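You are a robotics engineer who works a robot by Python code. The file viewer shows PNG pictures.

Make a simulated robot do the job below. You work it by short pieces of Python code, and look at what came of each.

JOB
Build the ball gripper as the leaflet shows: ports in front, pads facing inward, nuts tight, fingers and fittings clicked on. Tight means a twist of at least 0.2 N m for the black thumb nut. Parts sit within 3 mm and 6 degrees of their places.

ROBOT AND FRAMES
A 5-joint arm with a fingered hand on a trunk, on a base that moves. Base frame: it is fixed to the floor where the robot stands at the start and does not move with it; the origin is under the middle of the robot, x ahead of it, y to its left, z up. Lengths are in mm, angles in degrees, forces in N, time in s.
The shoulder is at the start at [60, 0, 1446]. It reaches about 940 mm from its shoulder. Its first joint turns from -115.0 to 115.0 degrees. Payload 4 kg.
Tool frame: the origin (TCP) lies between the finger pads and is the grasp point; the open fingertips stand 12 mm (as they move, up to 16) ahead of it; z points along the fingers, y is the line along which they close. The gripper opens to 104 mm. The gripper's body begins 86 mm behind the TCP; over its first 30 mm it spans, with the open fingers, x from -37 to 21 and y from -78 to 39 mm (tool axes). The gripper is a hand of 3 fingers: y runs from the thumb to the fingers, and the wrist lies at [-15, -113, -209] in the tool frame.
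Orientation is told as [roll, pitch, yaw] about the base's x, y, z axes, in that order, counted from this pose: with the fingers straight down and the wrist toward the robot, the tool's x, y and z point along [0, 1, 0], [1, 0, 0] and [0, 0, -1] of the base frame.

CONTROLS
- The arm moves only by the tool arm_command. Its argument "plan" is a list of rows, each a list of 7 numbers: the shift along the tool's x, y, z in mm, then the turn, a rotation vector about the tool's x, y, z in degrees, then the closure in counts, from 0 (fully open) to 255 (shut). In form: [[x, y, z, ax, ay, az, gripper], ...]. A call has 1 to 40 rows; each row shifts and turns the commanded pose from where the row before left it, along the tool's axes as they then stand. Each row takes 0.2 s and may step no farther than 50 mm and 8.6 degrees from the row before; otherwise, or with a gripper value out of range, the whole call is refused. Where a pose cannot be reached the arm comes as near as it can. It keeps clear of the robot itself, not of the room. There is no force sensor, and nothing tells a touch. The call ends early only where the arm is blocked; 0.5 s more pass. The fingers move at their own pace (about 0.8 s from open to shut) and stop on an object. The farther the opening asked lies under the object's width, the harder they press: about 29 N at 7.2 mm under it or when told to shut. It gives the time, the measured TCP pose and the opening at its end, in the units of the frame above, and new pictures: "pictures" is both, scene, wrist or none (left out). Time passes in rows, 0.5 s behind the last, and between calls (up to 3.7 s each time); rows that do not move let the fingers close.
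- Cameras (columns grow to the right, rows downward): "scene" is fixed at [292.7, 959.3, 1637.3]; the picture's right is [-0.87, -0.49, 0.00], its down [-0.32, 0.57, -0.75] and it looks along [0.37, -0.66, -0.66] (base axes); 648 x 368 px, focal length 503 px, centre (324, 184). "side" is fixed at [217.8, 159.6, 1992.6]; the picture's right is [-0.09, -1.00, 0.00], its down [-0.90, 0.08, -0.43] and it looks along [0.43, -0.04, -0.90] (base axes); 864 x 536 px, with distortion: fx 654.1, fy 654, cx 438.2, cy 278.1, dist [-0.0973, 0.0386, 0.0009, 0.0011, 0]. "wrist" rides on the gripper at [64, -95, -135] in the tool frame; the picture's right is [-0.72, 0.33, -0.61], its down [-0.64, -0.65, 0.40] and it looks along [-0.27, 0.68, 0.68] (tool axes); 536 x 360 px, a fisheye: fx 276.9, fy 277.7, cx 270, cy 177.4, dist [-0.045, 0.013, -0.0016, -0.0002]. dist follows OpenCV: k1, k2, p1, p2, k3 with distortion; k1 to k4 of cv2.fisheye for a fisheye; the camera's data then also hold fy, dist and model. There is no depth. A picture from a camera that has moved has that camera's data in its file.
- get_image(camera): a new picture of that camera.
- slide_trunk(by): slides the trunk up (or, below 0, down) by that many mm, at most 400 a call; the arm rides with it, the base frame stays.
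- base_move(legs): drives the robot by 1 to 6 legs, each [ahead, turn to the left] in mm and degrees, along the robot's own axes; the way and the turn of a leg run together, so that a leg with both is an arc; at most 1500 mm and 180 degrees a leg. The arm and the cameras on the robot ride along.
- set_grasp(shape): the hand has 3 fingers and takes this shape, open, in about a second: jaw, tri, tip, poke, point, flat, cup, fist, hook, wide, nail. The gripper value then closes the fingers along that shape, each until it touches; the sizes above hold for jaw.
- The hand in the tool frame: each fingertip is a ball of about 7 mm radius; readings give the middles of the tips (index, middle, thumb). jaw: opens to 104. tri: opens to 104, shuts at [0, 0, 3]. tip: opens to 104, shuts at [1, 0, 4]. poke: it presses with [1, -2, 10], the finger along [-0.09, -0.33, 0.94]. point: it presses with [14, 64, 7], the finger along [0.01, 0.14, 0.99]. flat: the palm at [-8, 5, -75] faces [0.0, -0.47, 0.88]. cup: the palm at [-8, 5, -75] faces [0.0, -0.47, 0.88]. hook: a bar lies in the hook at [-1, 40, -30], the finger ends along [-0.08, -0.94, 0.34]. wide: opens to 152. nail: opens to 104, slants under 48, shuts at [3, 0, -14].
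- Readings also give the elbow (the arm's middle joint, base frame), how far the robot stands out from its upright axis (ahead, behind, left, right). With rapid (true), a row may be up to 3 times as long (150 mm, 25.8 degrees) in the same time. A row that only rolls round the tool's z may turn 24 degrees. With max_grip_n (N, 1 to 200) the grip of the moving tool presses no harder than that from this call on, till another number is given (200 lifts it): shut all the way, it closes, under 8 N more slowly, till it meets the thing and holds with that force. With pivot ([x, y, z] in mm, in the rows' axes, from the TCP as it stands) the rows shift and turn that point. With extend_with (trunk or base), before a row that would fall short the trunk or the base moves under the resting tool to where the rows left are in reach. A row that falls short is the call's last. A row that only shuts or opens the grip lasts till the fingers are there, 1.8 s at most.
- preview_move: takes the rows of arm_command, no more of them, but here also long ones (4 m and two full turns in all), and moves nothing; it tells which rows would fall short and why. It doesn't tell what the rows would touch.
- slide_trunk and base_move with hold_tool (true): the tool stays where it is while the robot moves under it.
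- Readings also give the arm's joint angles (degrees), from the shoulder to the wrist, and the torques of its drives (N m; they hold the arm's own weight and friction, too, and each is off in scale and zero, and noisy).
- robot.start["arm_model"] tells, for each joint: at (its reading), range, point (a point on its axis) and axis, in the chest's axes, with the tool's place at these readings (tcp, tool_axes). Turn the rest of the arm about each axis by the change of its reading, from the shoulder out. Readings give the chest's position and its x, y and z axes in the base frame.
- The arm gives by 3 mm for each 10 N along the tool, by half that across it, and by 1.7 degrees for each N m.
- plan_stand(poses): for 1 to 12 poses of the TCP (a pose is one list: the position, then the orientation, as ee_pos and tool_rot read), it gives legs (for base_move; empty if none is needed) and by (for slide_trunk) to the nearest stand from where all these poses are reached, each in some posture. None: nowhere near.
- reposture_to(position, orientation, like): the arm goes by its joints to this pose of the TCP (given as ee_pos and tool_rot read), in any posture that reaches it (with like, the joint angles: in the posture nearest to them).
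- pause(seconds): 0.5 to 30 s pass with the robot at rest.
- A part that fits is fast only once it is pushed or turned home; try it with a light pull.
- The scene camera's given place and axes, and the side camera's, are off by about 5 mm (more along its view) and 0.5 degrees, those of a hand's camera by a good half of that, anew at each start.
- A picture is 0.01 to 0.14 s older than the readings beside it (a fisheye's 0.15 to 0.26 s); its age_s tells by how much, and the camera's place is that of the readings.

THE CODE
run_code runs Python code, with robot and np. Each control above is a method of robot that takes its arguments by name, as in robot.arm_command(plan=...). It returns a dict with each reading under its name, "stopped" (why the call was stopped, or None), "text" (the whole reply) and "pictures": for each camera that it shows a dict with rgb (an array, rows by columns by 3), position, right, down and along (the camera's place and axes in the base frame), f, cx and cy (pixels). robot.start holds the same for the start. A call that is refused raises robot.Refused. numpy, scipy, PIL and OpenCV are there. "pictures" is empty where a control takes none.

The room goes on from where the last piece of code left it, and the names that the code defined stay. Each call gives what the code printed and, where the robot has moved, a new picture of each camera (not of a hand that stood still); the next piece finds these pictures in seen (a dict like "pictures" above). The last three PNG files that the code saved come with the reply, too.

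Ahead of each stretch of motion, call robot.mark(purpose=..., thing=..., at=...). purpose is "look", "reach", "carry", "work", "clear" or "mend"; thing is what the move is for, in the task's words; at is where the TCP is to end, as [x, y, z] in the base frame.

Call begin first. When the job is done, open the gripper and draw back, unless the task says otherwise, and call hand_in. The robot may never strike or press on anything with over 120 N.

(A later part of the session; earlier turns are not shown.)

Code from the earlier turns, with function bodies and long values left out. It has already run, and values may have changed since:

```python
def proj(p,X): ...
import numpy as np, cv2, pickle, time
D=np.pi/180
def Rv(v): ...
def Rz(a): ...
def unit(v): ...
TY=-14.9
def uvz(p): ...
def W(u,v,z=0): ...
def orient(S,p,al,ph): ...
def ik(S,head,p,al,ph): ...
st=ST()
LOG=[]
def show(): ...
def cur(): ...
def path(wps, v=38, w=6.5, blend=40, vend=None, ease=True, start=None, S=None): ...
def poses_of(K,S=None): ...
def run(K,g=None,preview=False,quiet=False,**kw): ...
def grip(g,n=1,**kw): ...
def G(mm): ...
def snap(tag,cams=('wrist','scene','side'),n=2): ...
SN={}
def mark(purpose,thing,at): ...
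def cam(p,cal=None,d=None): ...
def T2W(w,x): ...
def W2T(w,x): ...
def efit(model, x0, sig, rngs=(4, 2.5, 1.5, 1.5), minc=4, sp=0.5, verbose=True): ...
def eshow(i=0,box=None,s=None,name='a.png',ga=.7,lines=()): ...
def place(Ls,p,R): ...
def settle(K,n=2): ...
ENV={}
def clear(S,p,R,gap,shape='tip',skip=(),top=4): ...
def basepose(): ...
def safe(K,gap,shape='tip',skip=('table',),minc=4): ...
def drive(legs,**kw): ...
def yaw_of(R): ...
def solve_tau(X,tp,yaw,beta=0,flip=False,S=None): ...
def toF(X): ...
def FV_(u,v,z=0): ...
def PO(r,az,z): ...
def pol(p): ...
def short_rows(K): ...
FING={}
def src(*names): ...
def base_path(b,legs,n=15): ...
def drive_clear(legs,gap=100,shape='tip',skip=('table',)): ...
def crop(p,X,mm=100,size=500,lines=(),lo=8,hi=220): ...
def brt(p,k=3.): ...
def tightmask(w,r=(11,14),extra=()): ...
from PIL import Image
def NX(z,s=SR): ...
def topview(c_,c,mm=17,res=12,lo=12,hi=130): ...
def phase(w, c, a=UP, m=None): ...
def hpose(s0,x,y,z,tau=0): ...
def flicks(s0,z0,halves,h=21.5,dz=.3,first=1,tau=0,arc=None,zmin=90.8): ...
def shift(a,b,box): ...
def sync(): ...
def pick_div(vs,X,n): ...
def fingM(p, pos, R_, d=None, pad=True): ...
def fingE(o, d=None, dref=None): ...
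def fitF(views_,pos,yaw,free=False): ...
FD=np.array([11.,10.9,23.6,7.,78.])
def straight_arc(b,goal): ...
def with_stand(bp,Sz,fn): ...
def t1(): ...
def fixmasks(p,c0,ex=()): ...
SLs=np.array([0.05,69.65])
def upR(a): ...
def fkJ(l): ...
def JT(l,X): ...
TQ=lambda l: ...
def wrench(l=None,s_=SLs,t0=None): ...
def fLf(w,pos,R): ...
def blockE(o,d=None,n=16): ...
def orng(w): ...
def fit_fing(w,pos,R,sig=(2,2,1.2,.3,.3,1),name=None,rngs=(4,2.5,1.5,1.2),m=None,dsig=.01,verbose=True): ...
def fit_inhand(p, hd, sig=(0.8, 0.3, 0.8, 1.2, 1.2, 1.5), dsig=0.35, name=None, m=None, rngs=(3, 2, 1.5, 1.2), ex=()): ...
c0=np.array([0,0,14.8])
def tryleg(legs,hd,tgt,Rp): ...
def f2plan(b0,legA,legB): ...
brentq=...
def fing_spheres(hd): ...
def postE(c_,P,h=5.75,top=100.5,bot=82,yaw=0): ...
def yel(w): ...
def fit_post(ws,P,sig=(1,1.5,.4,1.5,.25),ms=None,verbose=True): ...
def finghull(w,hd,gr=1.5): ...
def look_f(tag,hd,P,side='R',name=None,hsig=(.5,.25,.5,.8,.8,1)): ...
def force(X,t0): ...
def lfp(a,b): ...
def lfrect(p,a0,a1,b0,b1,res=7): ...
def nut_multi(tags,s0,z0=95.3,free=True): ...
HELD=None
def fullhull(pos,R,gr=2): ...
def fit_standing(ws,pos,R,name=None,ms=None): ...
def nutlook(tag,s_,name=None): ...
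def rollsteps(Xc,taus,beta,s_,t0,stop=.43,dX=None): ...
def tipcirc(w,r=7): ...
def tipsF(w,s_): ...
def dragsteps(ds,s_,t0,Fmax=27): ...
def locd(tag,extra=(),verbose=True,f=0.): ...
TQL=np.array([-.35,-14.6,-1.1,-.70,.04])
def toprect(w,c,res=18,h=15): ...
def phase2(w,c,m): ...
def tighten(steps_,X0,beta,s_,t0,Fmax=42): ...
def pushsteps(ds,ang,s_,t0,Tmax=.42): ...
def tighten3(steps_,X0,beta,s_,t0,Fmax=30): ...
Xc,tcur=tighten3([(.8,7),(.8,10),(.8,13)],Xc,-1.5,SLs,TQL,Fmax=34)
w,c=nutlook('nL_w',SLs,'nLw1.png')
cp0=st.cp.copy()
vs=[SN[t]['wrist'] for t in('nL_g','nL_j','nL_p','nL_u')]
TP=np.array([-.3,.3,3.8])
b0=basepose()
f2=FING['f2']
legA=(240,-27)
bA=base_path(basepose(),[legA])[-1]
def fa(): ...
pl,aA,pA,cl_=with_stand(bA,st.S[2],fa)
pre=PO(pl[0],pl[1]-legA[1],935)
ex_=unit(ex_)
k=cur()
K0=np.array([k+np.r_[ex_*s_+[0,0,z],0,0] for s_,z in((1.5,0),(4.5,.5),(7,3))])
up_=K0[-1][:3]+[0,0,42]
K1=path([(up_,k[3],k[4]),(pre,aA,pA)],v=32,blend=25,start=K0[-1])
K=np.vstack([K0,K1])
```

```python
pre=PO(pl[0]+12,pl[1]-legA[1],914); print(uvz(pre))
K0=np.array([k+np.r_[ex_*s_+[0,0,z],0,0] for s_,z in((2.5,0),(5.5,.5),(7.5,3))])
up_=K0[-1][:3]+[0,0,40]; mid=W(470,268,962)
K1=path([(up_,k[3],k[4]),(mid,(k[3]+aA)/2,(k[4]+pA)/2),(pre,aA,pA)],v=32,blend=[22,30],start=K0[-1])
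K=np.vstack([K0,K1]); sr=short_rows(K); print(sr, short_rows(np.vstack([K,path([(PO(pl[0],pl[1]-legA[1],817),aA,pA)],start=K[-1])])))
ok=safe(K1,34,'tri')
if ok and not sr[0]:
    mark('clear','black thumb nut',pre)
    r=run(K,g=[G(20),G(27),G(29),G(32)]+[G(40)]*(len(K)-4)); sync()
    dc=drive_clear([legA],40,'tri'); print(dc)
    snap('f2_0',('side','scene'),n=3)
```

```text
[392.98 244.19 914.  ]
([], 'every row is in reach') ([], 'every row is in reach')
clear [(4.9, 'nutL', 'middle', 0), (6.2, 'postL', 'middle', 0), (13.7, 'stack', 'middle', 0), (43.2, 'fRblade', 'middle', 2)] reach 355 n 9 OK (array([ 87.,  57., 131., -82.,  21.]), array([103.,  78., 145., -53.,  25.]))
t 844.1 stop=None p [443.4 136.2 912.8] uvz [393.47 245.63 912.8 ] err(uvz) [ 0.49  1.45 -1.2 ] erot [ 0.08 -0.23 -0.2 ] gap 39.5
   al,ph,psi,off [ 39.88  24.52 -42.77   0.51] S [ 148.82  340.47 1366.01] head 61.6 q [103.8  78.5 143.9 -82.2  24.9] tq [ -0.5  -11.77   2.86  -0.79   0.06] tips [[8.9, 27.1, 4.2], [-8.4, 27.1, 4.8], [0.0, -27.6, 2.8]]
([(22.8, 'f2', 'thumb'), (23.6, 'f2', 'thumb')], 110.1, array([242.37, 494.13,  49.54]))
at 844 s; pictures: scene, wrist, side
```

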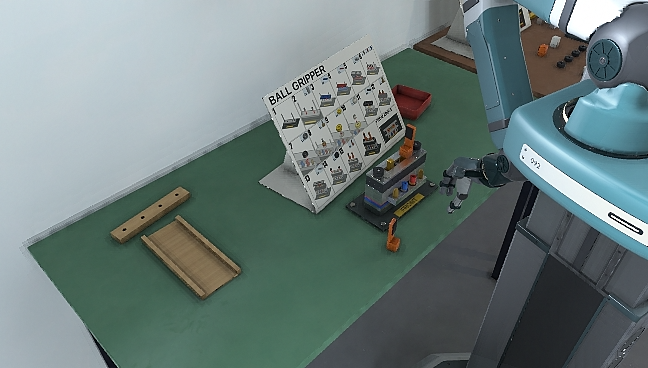

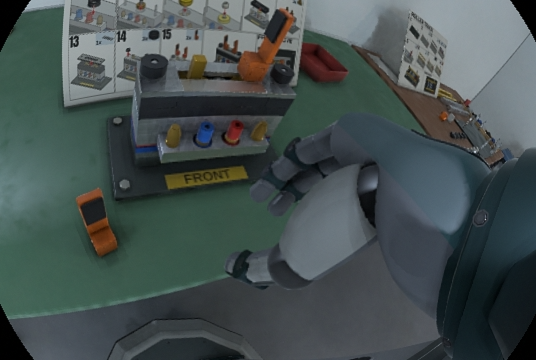

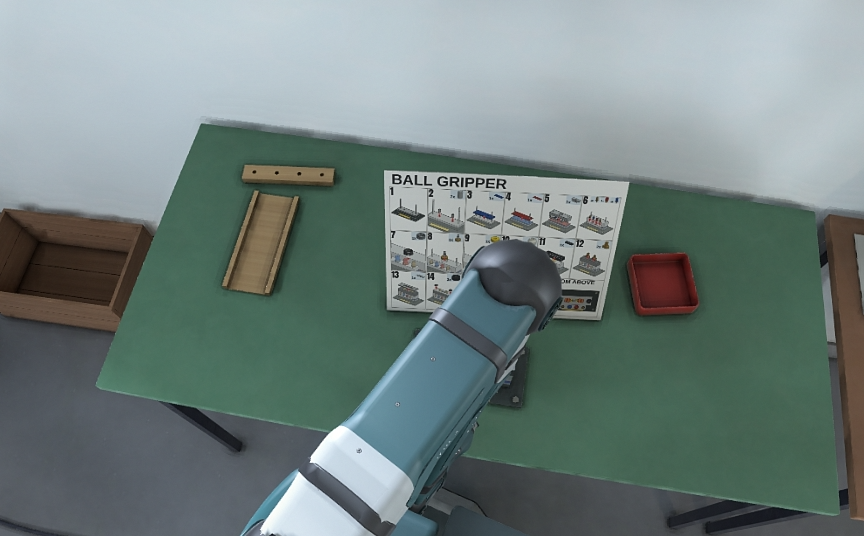

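```python
snap('f2_1',('wrist',),n=4)
mark('reach','orange finger',f2[:3]+[0,0,18])
r=drive([legA])
snap('f2_2',('wrist','scene','side'),n=3)
gl,a,p_,t=solve_tau(f2[:3]+[0,0,14.8],TP,f2[3]+90); print(uvz(gl),t,pol(gl),ik(st.S,st.head,gl,a,p_)['q'])
```

```text
t 846.1 stop=None p [526.3 213.3 912.7] uvz [453.76 341.46 912.7 ] err(uvz) [ 1.59  0.44 -0.46] erot [-0.07  0.06  0.02] gap 39.5
   al,ph,psi,off [ 39.87  24.81 -68.72  -0.15] S [ 277.27  535.46 1366.25] head 35.0 q [103.9  78.4 143.9 -82.2  24.8] tq [  0.06 -12.1    2.81  -0.71  -0.02] tips [[8.9, 27.1, 4.2], [-8.4, 27.1, 4.8], [0.0, -27.6, 2.8]]
base [238.38 489.76  49.89] cmd off [ 39.85  24.27 -69.53   0.43]
[449.07 350.88 818.43] 16.224662326976713 [252.17 -47.05 818.43] [103.54  95.1  128.21 -83.23  25.81]
at 846 s; pictures: scene, wrist, side
```

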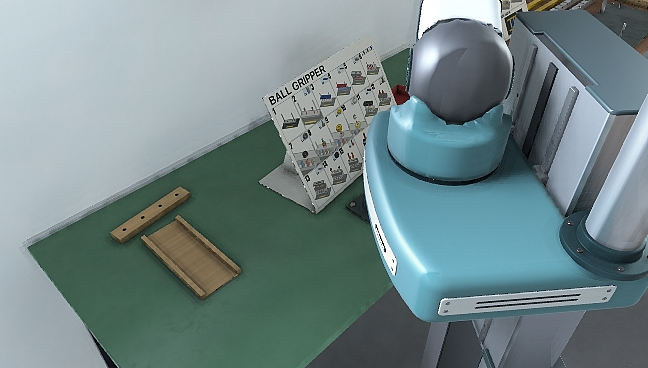

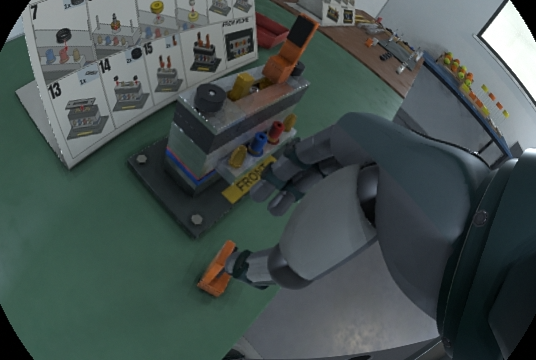

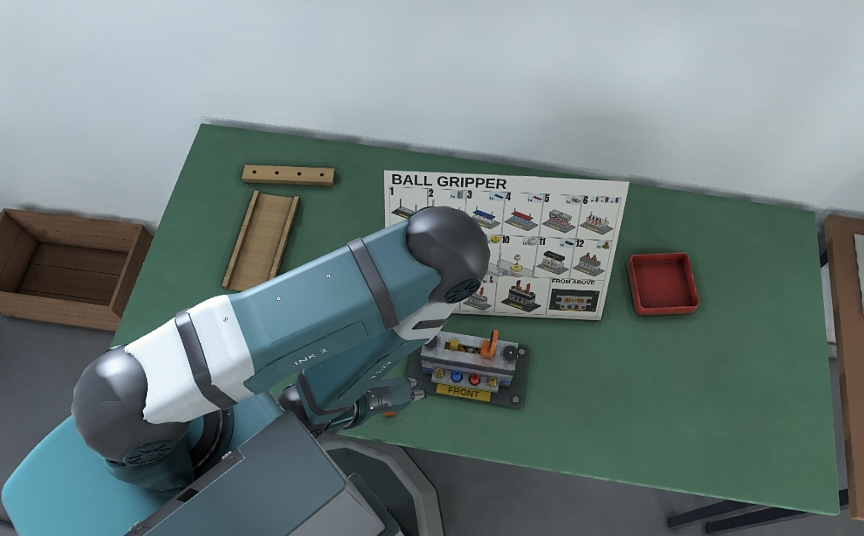

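```python
w=locd('f2_2'); im1=eshow(1,name=None,s=3,box=(100,40,340,310))
m=tightmask(w,r=(9,14))
P2,R2=fit_standing([w],f2[:3],Rz(f2[3]),ms=[m]); print(uvz(P2),np.degrees(np.arctan2(R2[1,0],R2[0,0]))-TY)
pos,yaw,dd=fitF([SN['f2_2']['wrist']],f2[:3],f2[3])
Image.fromarray(np.hstack([im1,crop(w,f2[:3]+[0,0,40],45,810,lines=efit.M[0][1],lo=10,hi=200)])).save('f22a.png')
w1=locd('f2_1'); pos,yaw,dd=fitF([SN['f2_2']['wrist'],SN['f2_1']['wrist']],f2[:3],f2[3])
```

```text
true-cmd [0.32 0.91 2.64] d [-1.11  0.78  3.11  0.23  0.48 -0.17] n [81, 70]
finger at F [-102.79  130.01  -32.72] rot [-0.31  0.6  -0.7 ] sd [0.09 0.24 0.66 0.15 0.11 0.28] [170]
[449.34 351.04 801.16] -164.7050533864347
[449.75 351.04 799.9 ] yaw table 195.12070672471657 dims [11.  10.9 23.6  7.  78. ] sd [0.97 1.   0.42 0.01 0.01 0.01 0.01 0.01]
true-cmd [0.28 3.26 2.6 ] d [0.26 1.81 3.8  0.04 0.5  0.45] n [94, 128]
[449.55 350.95 799.9 ] yaw table 194.77279902677788 dims [11.  10.9 23.6  7.  78. ] sd [0.71 0.71 0.35 0.01 0.01 0.01 0.01 0.01]
at 846 s; pictures: f22a.png
```

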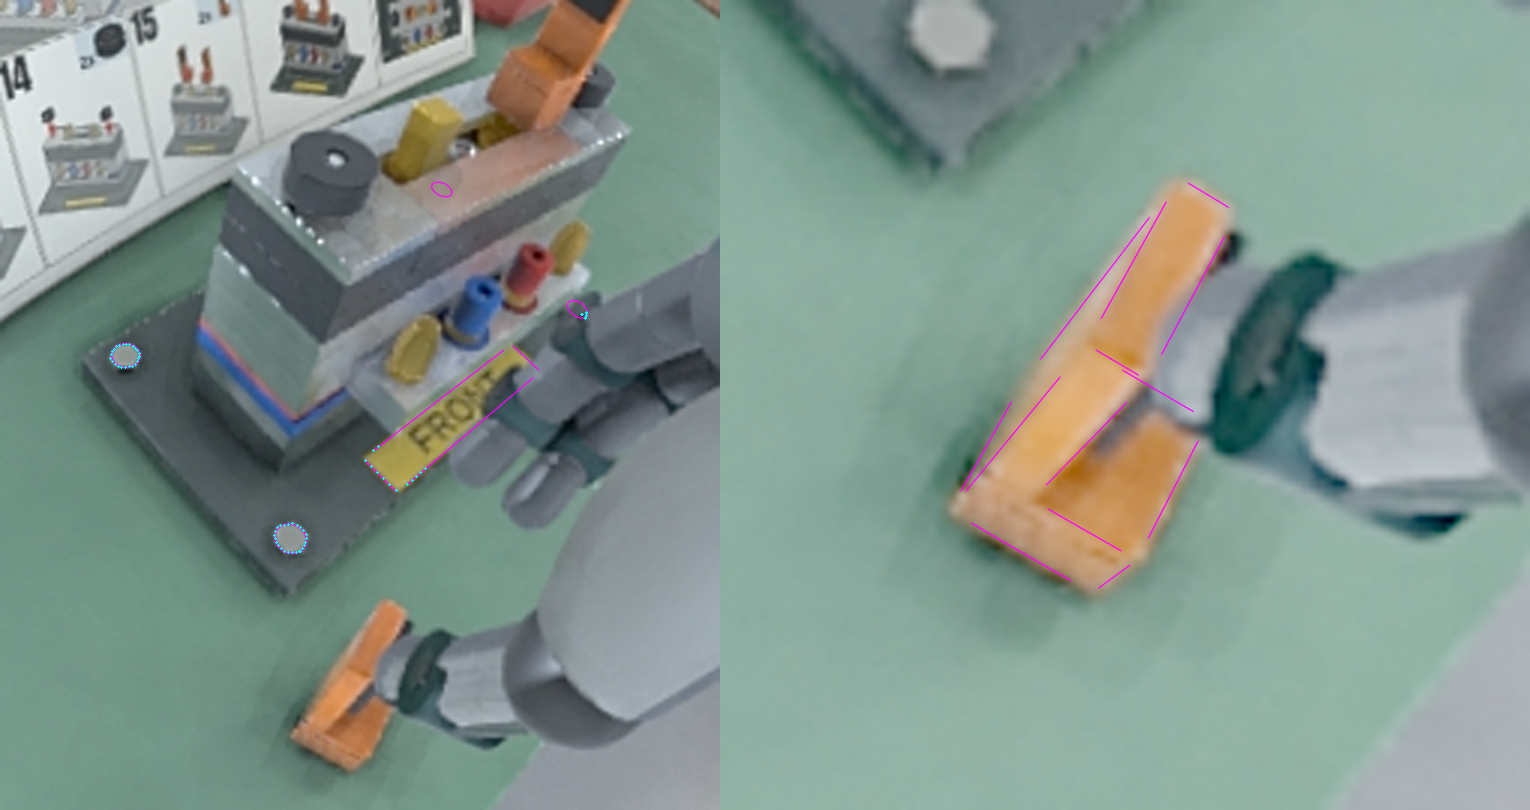

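```python
FING['f2']=np.r_[W(449.5,351.0,799.9),195.2+TY]; f2=FING['f2']; ENV['f2']=(f2[:3]+[0,0,39],Rz(f2[3]),np.array([11.5,11.5,39.5]))
TP=np.array([-.6,.3,3.8])
Xg=f2[:3]+[0,0,14.8]-FV_(.3,.8,1.5)
gl,a,p_,t=solve_tau(Xg,TP,f2[3]+90); print(t)
K=path([(np.r_[gl[:2],st.cp[2]-8],a,p_),(gl,a,p_)],v=27,blend=8)
print([clear(st.S,p,R,40,'tri',(),2)[0] for p,R in poses_of(K)]); sr=short_rows(K); print(sr)
if safe(K,40,'tri',minc=3) and not sr[0]:
    r=run(settle(K,2),g=G(40))
    snap('f2_a',('wrist',),n=4); p=SN['f2_a']['wrist']; w=locd('f2_a')
    Rn2=w['tR'].T@Rz(f2[3]); Ca=W2T(w,f2[:3]+c0); print('expected',Ca)
    Image.fromarray(np.hstack([crop(w,f2[:3]+[0,0,25],40,700,lines=place(blockE((w['position']-f2[:3])@Rz(f2[3]))[0],f2[:3],Rz(f2[3])),lo=10,hi=200),crop(w,f2[:3]+[0,0,25],40,700,lo=10,hi=200)])).save('f2a1.png')
```

```text
16.73740346740138
[[(18.3, 'f2', 'thumb'), (59.0, 'stack', 'index')], [(7.3, 'f2', 'thumb'), (54.7, 'ledge', 'index')], [(7.1, 'f2', 'thumb'), (42.4, 'baseplate', 'index')], [(7.1, 'f2', 'thumb'), (23.5, 'baseplate', 'index')], [(7.1, 'f2', 'thumb'), (8.7, 'table', 'middle')], [(1.4, 'table', 'middle'), (7.1, 'f2', 'thumb')]]
([], 'every row is in reach')
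clear [(7.1, 'f2', 'thumb', 2), (12.5, 'baseplate', 'index', 5), (46.4, 'ledge', 'index', 4), (55.0, 'silLp', 'index', 3)] reach 372 n 6 OK (array([104.,  81., 128., -85.,  26.]), array([104.,  96., 143., -83.,  27.]))
t 847.9 stop=None p [523.6 221.9 816.6] uvz [448.94 349.07 816.6 ] err(uvz) [ 0.32 -1.28 -0.41] erot [-0.11  0.01  0.2 ] gap 39.5
   al,ph,psi,off [ 40.19  26.63 -68.42  -0.16] S [ 276.69  533.74 1366.1 ] head 35.0 q [103.6  95.7 127.6 -83.6  26.4] tq [ -0.35 -11.47   2.7   -0.7    0.08] tips [[8.9, 27.1, 4.2], [-8.4, 27.1, 4.8], [0.0, -27.6, 2.8]]
true-cmd [-0.59  2.45  2.27] d [ 0.08  3.84  2.68  0.25  0.38 -0.03] n [61, 124]
expected [-0.38  2.14  4.66]
at 848 s; pictures: scene, wrist, side, f2a1.png
```

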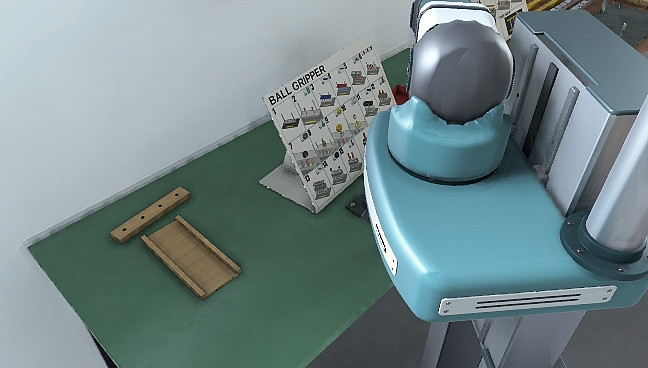

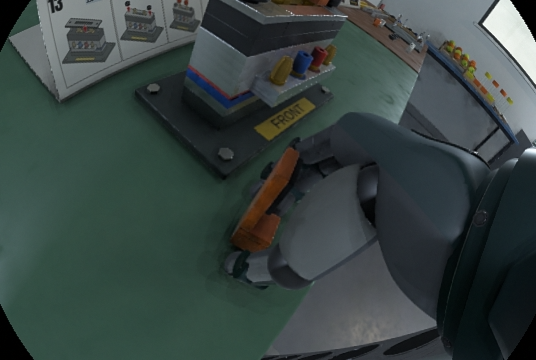

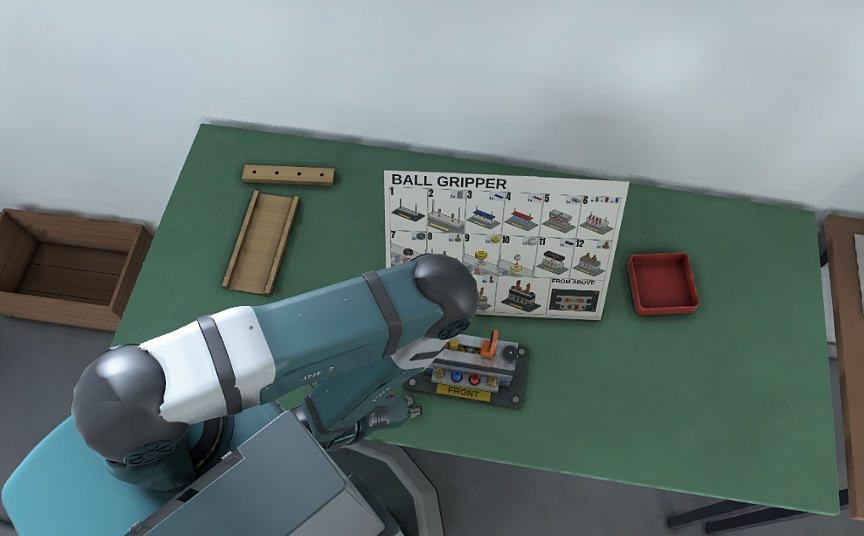

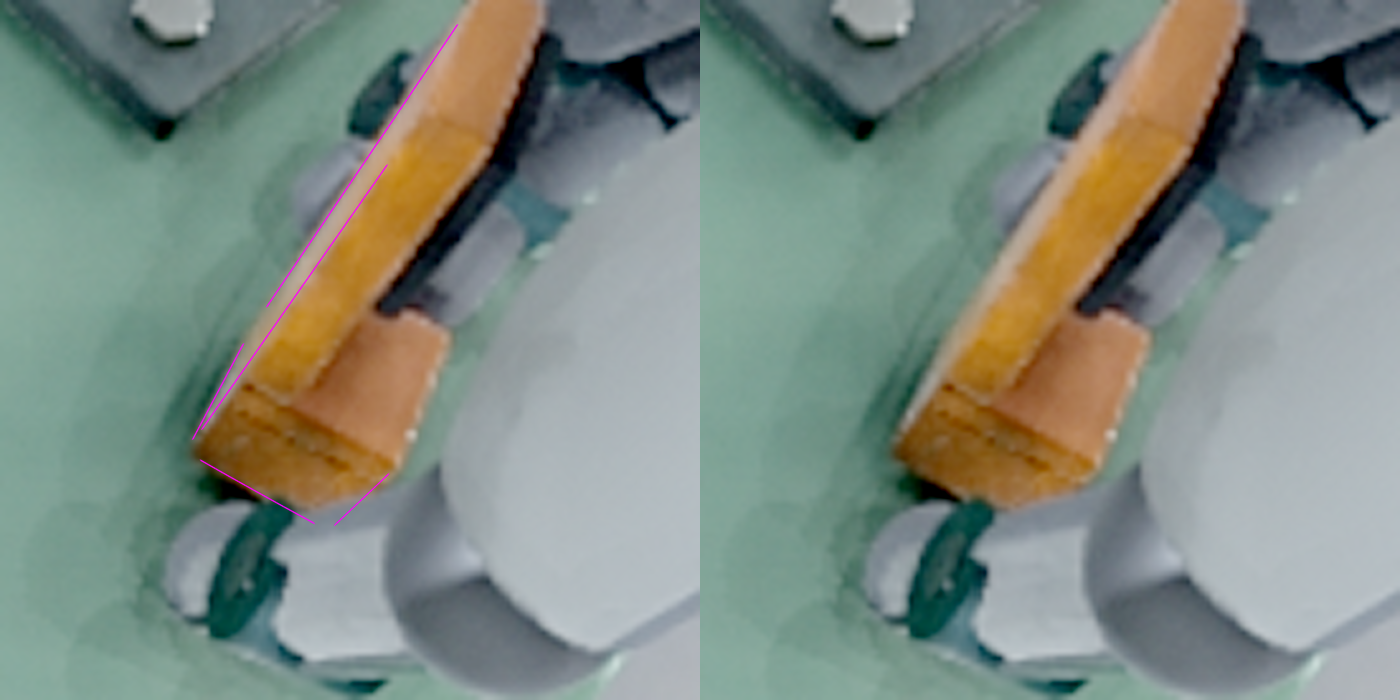

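```python
def dense(L,k=2): return [np.linspace(l[0],l[-1],k*len(l)) for l in L]
def fit_inhand2(p,hd,sig=(.8,.8,.8,1.2,1.2,1.5),name=None,dsig=.15,rngs=(3,2,1.5,1.2)):
    w=cam(p); C=hd[0]+hd[1]@c0; o=(W2T(w,w['position'])-hd[0])@hd[1]; q=brt(w,1.5)
    m=tightmask(w,r=(0,13)); m[:,:300][:215]=0; m[130:215,280:303]=0
    m2=np.zeros_like(m); t=proj(w,T2W(w,w['tips'][2:3]))[0]; cv2.line(m2,tuple(np.round(t).astype(int).tolist()),(290,262),1,29)
    cv2.fillPoly(m2,[np.array([(360,160),(330,168),(300,190),(284,215),(277,240),(270,260),(300,296),(378,246)],np.int32)],1); m=m2
    def mk_(x): R2=Rv(x[3:6]*D)@hd[1]; return C+x[:3]-R2@c0,R2
    def mdl(x):
        P_,R_=mk_(x); return [(q,place(dense(fingE(o,FD+x[6:11],FD)),T2W(w,P_),w['tR']@R_),m)]
    x=efit(mdl,np.zeros(11),np.r_[sig,[dsig]*5],rngs=rngs,verbose=False,minc=3); h=mk_(x)
    print('ctr',(C+x[:3]).round(2),'rot',x[3:6].round(2),'dims',x[6:].round(2),'sd',efit.sd[:6].round(2),'n',[int(d_[2].sum()) for d_ in efit.dat])
    fit_inhand2.L=efit.M[0][1]
    if name: Image.fromarray(crop(w,T2W(w,h[0]+h[1]@[0,0,42]),48,900,lines=fit_inhand2.L,lo=10,hi=200)).save(name)
    return h
ha2=fit_inhand2(p,(Ca-Rn2@c0,Rn2),sig=(1,1.2,1,.3,.3,.4),name='f2a2.png')
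```

```text
ctr [-0.21  1.41  3.5 ] rot [ 0.6  -0.32 -0.44] dims [ 0.03 -0.11  0.04 -0.04  0.07] sd [0.22 0.37 0.47 0.19 0.08 0.18] n [173]
at 848 s; pictures: f2a2.png
```

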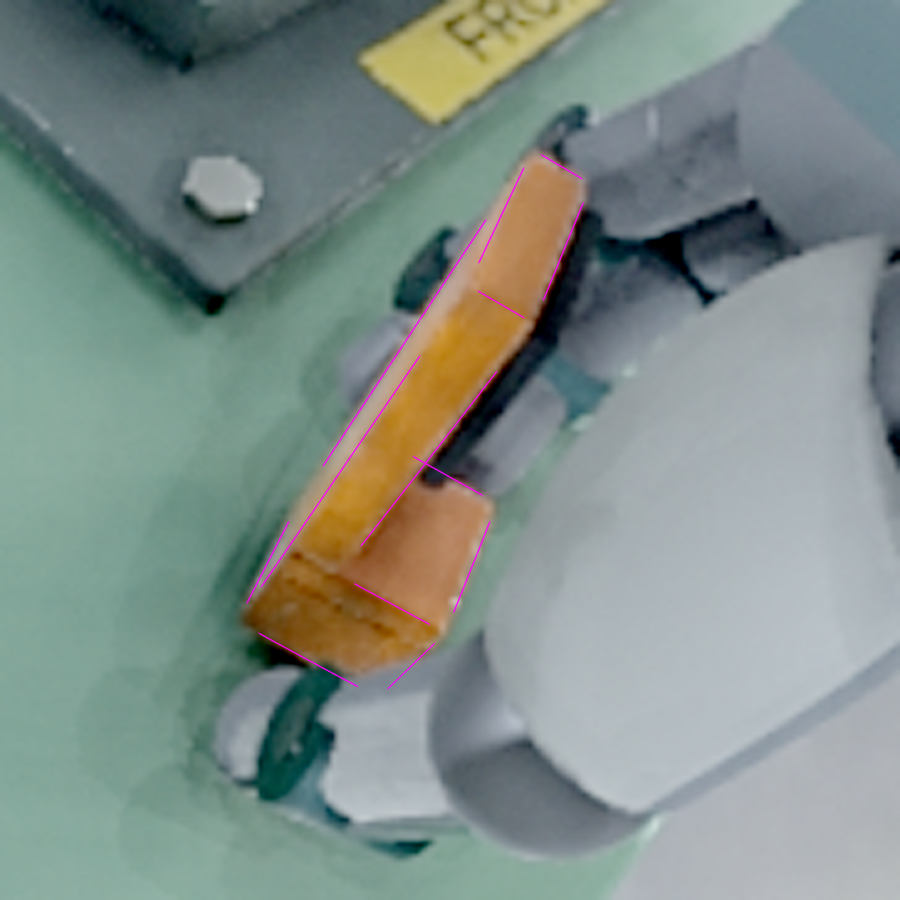

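```python
src('steps','run','grip','cur','sync','fit_inhand2','fing_spheres','tryleg','solve_place','aim','safe','short_rows','path','settle','force','drive','drive_clear','mast_clear')
print(cur(), HELD, TP)
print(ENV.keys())
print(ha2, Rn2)
```

```text
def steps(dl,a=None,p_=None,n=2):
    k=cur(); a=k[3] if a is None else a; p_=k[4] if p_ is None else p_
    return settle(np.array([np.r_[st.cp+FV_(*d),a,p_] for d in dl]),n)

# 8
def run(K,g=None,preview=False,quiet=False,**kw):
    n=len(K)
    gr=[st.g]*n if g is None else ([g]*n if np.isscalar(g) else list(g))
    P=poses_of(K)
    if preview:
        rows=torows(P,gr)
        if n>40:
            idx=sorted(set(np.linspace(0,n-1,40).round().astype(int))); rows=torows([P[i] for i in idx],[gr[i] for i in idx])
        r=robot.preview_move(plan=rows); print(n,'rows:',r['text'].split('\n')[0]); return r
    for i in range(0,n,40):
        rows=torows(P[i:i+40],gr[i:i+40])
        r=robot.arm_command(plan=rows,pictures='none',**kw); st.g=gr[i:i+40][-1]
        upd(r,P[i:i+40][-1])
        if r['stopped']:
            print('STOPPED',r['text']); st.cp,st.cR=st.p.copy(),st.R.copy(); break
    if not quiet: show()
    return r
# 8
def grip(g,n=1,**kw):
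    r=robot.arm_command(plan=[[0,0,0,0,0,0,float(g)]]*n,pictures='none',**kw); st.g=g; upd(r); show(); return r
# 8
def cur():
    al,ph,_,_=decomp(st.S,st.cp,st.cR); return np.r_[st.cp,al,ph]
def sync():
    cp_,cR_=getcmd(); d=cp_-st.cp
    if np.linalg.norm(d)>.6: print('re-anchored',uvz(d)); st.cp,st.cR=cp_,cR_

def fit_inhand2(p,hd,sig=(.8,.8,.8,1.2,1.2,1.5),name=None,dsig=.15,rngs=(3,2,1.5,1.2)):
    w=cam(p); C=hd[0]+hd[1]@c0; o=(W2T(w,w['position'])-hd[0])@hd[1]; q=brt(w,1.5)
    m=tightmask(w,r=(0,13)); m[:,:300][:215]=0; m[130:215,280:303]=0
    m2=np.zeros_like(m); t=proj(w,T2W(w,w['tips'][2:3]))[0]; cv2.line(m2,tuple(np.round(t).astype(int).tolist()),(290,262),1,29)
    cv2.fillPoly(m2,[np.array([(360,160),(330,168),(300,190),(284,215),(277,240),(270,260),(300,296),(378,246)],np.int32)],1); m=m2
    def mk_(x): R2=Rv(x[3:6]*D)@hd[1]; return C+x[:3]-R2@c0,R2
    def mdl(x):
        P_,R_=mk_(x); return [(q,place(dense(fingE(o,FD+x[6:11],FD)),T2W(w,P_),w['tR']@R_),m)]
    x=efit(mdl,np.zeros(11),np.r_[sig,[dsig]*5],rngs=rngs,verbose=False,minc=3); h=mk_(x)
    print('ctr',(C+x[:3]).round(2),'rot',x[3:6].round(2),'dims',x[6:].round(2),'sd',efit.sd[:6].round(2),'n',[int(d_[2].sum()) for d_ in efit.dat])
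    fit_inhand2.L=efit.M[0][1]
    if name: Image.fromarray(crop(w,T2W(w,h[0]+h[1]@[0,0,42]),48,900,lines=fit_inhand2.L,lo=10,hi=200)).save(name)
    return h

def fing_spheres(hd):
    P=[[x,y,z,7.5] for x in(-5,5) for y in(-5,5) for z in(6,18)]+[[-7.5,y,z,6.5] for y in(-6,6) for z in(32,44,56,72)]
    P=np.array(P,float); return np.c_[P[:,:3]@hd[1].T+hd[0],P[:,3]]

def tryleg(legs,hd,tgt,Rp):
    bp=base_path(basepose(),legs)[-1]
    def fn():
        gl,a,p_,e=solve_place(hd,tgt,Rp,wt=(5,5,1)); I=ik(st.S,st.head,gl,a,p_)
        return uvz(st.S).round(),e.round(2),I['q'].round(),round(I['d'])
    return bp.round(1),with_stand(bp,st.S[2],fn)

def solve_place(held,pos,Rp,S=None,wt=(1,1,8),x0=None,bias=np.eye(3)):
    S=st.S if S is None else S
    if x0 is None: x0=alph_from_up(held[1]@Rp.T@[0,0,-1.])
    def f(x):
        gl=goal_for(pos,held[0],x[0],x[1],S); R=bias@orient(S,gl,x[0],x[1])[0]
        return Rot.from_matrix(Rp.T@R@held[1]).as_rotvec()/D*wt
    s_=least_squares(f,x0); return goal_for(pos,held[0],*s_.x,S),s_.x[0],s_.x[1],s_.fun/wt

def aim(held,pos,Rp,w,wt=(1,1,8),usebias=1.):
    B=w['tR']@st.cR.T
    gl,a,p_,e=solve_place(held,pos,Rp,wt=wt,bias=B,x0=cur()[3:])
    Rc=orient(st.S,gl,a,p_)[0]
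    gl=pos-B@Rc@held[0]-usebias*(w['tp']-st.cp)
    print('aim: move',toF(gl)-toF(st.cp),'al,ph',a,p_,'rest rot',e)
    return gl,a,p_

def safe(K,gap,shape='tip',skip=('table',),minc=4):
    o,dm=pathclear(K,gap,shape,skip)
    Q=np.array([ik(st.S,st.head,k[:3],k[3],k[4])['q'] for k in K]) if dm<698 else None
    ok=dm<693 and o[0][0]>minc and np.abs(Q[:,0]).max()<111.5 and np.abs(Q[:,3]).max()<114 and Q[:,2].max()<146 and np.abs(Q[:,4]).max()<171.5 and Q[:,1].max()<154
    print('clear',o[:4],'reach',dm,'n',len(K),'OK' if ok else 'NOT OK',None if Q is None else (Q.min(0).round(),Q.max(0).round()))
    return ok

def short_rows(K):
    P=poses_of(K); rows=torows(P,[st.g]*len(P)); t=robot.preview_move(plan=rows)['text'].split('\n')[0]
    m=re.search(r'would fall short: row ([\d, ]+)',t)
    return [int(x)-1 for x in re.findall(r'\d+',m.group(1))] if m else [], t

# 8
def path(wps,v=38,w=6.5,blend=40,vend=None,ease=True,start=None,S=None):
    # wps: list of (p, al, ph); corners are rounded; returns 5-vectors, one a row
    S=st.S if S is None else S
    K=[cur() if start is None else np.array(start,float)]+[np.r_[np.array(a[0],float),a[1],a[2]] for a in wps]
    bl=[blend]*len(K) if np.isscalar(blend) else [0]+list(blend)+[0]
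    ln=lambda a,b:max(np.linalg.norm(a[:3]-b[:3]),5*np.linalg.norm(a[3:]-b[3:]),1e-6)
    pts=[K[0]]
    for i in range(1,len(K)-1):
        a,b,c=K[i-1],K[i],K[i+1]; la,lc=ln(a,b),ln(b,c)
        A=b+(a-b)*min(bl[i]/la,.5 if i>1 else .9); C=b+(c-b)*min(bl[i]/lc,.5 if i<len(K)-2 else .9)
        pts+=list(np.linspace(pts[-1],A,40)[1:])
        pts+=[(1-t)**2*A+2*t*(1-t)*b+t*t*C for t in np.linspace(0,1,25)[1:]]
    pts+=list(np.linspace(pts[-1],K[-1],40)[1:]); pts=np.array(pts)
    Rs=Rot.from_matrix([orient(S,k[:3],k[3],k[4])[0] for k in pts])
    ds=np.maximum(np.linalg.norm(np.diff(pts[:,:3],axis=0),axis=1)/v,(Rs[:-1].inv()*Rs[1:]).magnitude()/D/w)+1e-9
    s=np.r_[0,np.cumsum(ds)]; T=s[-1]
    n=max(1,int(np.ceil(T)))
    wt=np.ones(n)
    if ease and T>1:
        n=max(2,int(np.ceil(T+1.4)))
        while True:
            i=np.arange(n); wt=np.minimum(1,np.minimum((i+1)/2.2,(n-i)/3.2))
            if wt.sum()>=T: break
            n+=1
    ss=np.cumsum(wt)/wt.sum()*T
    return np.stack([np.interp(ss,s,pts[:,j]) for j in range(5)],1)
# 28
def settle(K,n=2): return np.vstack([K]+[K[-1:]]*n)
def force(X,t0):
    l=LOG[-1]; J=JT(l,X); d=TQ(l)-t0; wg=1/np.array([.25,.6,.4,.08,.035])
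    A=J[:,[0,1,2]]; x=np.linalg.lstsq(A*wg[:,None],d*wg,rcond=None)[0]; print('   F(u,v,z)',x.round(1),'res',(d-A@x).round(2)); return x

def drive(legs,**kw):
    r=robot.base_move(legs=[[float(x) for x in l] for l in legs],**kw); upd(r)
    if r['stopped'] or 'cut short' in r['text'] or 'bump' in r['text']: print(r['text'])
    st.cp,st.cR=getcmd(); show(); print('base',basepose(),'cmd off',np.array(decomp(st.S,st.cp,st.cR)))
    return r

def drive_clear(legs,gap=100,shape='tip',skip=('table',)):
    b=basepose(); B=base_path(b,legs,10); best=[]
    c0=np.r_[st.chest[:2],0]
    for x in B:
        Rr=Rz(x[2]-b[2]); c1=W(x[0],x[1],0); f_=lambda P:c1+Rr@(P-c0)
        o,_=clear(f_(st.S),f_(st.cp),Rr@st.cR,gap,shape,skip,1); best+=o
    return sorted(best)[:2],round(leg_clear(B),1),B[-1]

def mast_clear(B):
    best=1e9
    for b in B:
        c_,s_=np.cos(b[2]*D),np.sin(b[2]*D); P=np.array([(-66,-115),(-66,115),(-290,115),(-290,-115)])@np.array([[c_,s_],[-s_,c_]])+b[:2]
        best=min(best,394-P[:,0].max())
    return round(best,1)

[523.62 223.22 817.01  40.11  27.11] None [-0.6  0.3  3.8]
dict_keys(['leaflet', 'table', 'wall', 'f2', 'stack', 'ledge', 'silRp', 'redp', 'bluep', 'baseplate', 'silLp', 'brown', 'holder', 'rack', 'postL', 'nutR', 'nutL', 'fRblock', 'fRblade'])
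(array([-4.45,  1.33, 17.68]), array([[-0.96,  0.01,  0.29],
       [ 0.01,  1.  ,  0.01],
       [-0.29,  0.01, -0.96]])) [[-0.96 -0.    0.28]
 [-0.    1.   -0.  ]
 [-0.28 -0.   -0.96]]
at 848 s; pictures: none, as the robot has not moved
```

```python
src('snap','cam','show','mark','look_f','locd','fit_post','finghull','fit_standing')
snap('f2z',('wrist','side'),1)
w=cam(SN['f2z']['wrist']) if isinstance(SN.get('f2z'),dict) else None
print(SN.keys().__len__(), type(SN.get('f2z')))
show()
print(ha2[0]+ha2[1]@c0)
```

```text
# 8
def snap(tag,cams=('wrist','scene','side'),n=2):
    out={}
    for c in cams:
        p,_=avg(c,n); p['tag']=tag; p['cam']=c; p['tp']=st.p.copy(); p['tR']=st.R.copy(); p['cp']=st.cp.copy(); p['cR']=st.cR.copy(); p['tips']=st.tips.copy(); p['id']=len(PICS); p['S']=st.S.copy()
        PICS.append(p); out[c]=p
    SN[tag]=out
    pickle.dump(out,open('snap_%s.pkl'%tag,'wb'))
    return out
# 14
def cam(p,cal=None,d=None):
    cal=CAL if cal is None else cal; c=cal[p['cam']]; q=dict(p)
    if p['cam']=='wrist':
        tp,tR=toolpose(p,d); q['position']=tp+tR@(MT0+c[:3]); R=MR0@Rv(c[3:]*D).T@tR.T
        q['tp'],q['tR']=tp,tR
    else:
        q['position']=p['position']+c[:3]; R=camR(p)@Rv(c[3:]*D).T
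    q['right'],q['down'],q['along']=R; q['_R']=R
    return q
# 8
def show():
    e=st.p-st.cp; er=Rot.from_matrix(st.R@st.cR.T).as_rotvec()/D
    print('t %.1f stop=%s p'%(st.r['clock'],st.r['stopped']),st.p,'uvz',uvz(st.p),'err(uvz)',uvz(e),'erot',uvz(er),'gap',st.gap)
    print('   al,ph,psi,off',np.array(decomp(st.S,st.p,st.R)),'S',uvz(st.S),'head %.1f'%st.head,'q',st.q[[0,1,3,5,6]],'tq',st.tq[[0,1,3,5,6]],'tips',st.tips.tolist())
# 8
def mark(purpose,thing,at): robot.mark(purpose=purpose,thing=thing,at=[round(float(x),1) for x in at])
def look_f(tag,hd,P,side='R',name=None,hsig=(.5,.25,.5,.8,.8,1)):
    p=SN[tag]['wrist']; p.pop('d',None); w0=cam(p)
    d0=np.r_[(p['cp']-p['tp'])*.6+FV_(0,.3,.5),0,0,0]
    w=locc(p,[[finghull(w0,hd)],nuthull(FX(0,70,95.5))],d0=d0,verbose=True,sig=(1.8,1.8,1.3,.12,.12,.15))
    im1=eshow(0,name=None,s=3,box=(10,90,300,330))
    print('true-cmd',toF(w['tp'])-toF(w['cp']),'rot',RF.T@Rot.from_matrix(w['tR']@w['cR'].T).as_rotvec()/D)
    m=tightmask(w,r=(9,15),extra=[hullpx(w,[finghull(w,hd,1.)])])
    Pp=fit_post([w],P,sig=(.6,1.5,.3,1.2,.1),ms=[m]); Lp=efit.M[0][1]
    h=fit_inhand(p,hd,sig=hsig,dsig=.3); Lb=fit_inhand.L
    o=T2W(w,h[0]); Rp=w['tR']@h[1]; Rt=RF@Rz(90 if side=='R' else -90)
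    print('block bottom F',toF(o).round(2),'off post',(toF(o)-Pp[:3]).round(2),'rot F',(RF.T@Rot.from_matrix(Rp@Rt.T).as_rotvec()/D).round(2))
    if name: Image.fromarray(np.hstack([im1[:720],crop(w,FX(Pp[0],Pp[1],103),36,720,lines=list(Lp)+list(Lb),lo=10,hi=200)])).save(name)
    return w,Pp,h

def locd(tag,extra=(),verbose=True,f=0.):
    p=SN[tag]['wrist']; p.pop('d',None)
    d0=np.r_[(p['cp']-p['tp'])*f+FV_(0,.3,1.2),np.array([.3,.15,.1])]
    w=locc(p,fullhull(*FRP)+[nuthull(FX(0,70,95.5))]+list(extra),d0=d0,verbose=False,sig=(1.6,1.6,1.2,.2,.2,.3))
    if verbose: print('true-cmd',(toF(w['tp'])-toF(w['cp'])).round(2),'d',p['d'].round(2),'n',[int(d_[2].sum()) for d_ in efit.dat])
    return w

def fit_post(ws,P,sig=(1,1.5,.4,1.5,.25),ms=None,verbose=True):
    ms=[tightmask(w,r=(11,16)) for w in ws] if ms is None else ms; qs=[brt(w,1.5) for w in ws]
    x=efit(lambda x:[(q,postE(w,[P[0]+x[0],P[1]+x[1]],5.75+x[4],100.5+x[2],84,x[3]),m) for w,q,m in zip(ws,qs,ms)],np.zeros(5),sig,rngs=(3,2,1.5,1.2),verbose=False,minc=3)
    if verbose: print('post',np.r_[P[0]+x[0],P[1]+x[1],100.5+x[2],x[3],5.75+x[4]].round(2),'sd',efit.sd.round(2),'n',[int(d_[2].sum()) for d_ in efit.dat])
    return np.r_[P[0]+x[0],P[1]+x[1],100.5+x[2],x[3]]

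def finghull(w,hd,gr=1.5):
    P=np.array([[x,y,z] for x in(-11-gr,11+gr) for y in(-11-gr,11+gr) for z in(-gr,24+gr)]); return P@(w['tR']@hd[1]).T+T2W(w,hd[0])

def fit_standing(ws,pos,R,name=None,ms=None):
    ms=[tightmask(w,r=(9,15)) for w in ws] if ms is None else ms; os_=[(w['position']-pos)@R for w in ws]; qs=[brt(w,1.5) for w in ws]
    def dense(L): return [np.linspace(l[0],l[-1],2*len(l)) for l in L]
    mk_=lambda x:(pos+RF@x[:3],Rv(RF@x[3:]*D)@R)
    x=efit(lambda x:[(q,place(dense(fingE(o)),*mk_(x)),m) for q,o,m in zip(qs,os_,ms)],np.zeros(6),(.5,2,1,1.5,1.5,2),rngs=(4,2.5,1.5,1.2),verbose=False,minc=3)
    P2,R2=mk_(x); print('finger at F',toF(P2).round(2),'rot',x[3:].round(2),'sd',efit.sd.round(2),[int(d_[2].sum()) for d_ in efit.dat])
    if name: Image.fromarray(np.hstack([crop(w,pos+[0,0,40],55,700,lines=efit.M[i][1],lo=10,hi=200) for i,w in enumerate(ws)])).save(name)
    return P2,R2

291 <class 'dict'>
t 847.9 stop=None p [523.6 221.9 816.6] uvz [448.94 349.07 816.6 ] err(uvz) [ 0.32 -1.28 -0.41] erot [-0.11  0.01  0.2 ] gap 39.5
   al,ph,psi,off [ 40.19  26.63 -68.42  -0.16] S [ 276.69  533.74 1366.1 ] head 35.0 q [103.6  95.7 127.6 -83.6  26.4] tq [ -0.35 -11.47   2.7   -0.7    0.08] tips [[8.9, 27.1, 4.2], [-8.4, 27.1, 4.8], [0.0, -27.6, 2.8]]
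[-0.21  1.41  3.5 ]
at 848 s; pictures: none, as the robot has not moved
```

```python
d=st.cR@np.array([.4,1.1,0]); d[2]=0
k=cur()
K=np.array([np.r_[st.cp+d*.6,k[3],k[4]],np.r_[st.cp+d,k[3],k[4]]])
mark('reach','orange finger',st.cp+d)
run(K,g=[G(31),G(25)],quiet=True)
grip(255)
snap('f2g',('wrist',),1)
hd=fit_inhand2(SN['f2g']['wrist'],ha2,name='f2g_a.png')
print(st.gap)
```

```text
t 850.3 stop=None p [525.7 222.1 816.3] uvz [450.91 349.81 816.3 ] err(uvz) [ 1.64  0.41 -0.71] erot [ 0.   -0.13 -0.05] gap 14.2
   al,ph,psi,off [ 40.18  27.67 -67.92  -0.33] S [ 276.79  533.77 1366.1 ] head 35.0 q [103.5  95.4 127.7 -83.2  27.2] tq [ -0.46 -12.01   3.32  -0.72   0.01] tips [[6.6, 14.9, 3.6], [-7.9, 14.9, 4.1], [0.0, -15.6, 3.2]]
ctr [-1.07  0.66  2.57] rot [ 0.41 -2.23  1.32] dims [ 0.14 -0.09  0.04  0.71 -0.02] sd [0.21 0.39 0.45 0.33 0.08 0.25] n [151]
14.2
at 850 s; pictures: scene, wrist, side, f2g_a.png
```

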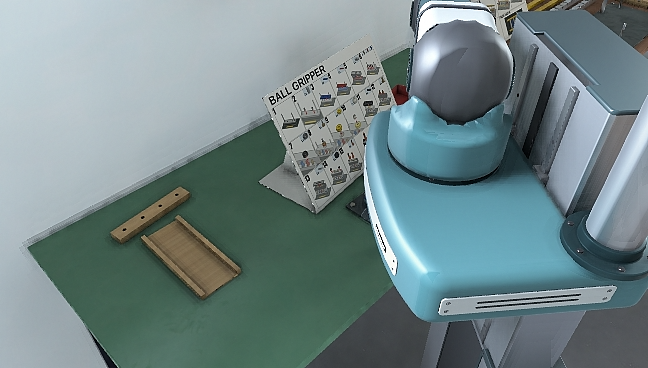

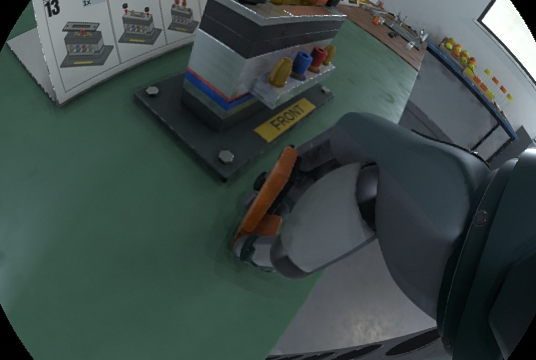

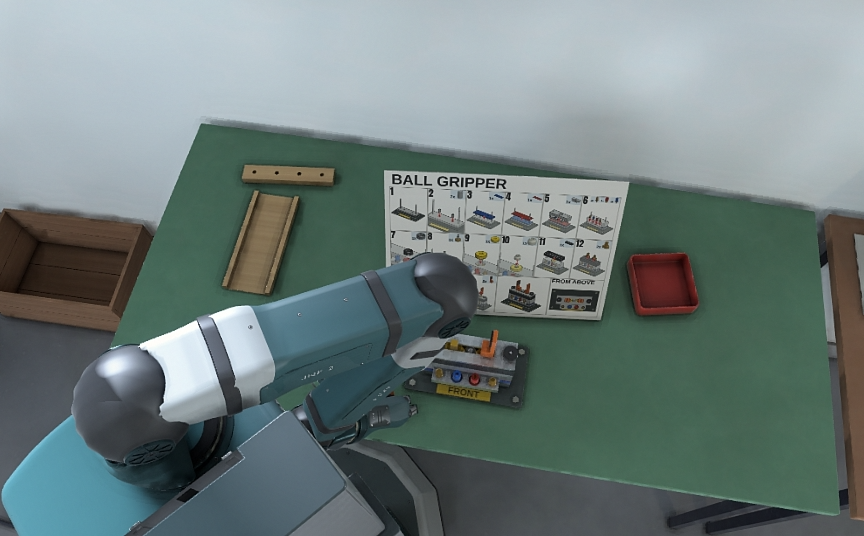

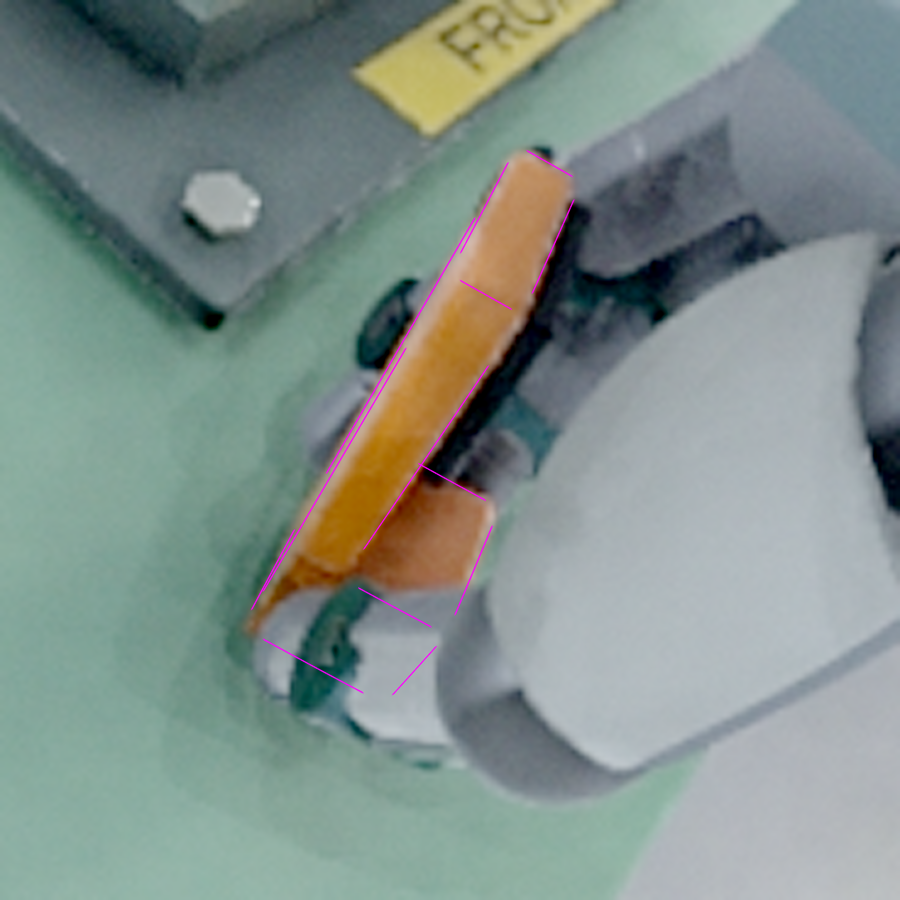

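```python
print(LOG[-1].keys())
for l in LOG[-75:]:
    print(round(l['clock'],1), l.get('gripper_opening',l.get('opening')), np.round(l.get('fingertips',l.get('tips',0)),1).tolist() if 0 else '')
src('fingE','upd')
```

```text
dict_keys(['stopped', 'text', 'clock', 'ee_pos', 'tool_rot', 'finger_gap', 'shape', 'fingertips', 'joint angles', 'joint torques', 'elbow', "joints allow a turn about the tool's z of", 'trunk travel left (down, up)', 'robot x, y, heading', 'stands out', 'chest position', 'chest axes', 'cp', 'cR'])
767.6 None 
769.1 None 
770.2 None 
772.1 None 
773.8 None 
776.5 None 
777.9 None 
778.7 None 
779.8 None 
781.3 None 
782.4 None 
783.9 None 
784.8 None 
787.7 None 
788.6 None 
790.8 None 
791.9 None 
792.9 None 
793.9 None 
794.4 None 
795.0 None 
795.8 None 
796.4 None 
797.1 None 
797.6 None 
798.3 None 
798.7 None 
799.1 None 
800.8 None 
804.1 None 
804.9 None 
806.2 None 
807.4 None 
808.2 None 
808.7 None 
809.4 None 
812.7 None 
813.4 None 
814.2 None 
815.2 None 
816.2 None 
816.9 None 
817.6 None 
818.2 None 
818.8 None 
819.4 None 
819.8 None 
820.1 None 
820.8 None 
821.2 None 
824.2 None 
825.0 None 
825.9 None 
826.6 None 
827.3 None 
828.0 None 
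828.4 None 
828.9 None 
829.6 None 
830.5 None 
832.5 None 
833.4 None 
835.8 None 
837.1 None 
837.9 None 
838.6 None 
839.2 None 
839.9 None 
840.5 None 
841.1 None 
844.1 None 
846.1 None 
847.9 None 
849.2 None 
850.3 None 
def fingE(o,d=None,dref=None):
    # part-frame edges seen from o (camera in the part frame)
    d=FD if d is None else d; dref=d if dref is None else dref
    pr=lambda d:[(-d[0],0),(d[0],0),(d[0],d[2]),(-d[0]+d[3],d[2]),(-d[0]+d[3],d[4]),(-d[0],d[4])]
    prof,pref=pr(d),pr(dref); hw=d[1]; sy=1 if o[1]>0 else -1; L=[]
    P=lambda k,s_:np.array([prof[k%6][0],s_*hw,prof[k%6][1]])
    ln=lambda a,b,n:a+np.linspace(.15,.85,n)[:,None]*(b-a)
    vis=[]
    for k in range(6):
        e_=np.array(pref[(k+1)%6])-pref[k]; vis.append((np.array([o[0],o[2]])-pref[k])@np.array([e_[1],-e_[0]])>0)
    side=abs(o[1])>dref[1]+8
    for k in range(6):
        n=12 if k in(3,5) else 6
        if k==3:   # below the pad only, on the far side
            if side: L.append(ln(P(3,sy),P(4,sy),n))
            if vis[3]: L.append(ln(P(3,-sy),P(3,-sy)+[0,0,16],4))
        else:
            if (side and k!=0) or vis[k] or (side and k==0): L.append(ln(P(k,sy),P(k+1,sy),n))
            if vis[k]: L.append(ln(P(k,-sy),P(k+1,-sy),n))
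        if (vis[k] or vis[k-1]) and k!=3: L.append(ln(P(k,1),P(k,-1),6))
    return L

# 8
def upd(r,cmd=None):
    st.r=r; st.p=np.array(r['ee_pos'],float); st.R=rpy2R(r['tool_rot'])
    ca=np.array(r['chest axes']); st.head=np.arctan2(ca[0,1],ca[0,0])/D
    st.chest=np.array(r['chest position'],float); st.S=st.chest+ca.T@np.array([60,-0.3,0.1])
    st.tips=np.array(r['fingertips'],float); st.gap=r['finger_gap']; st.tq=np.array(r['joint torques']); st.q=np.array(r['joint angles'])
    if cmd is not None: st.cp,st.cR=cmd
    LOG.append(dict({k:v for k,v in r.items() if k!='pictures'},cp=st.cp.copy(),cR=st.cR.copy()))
at 850 s; pictures: none, as the robot has not moved
```

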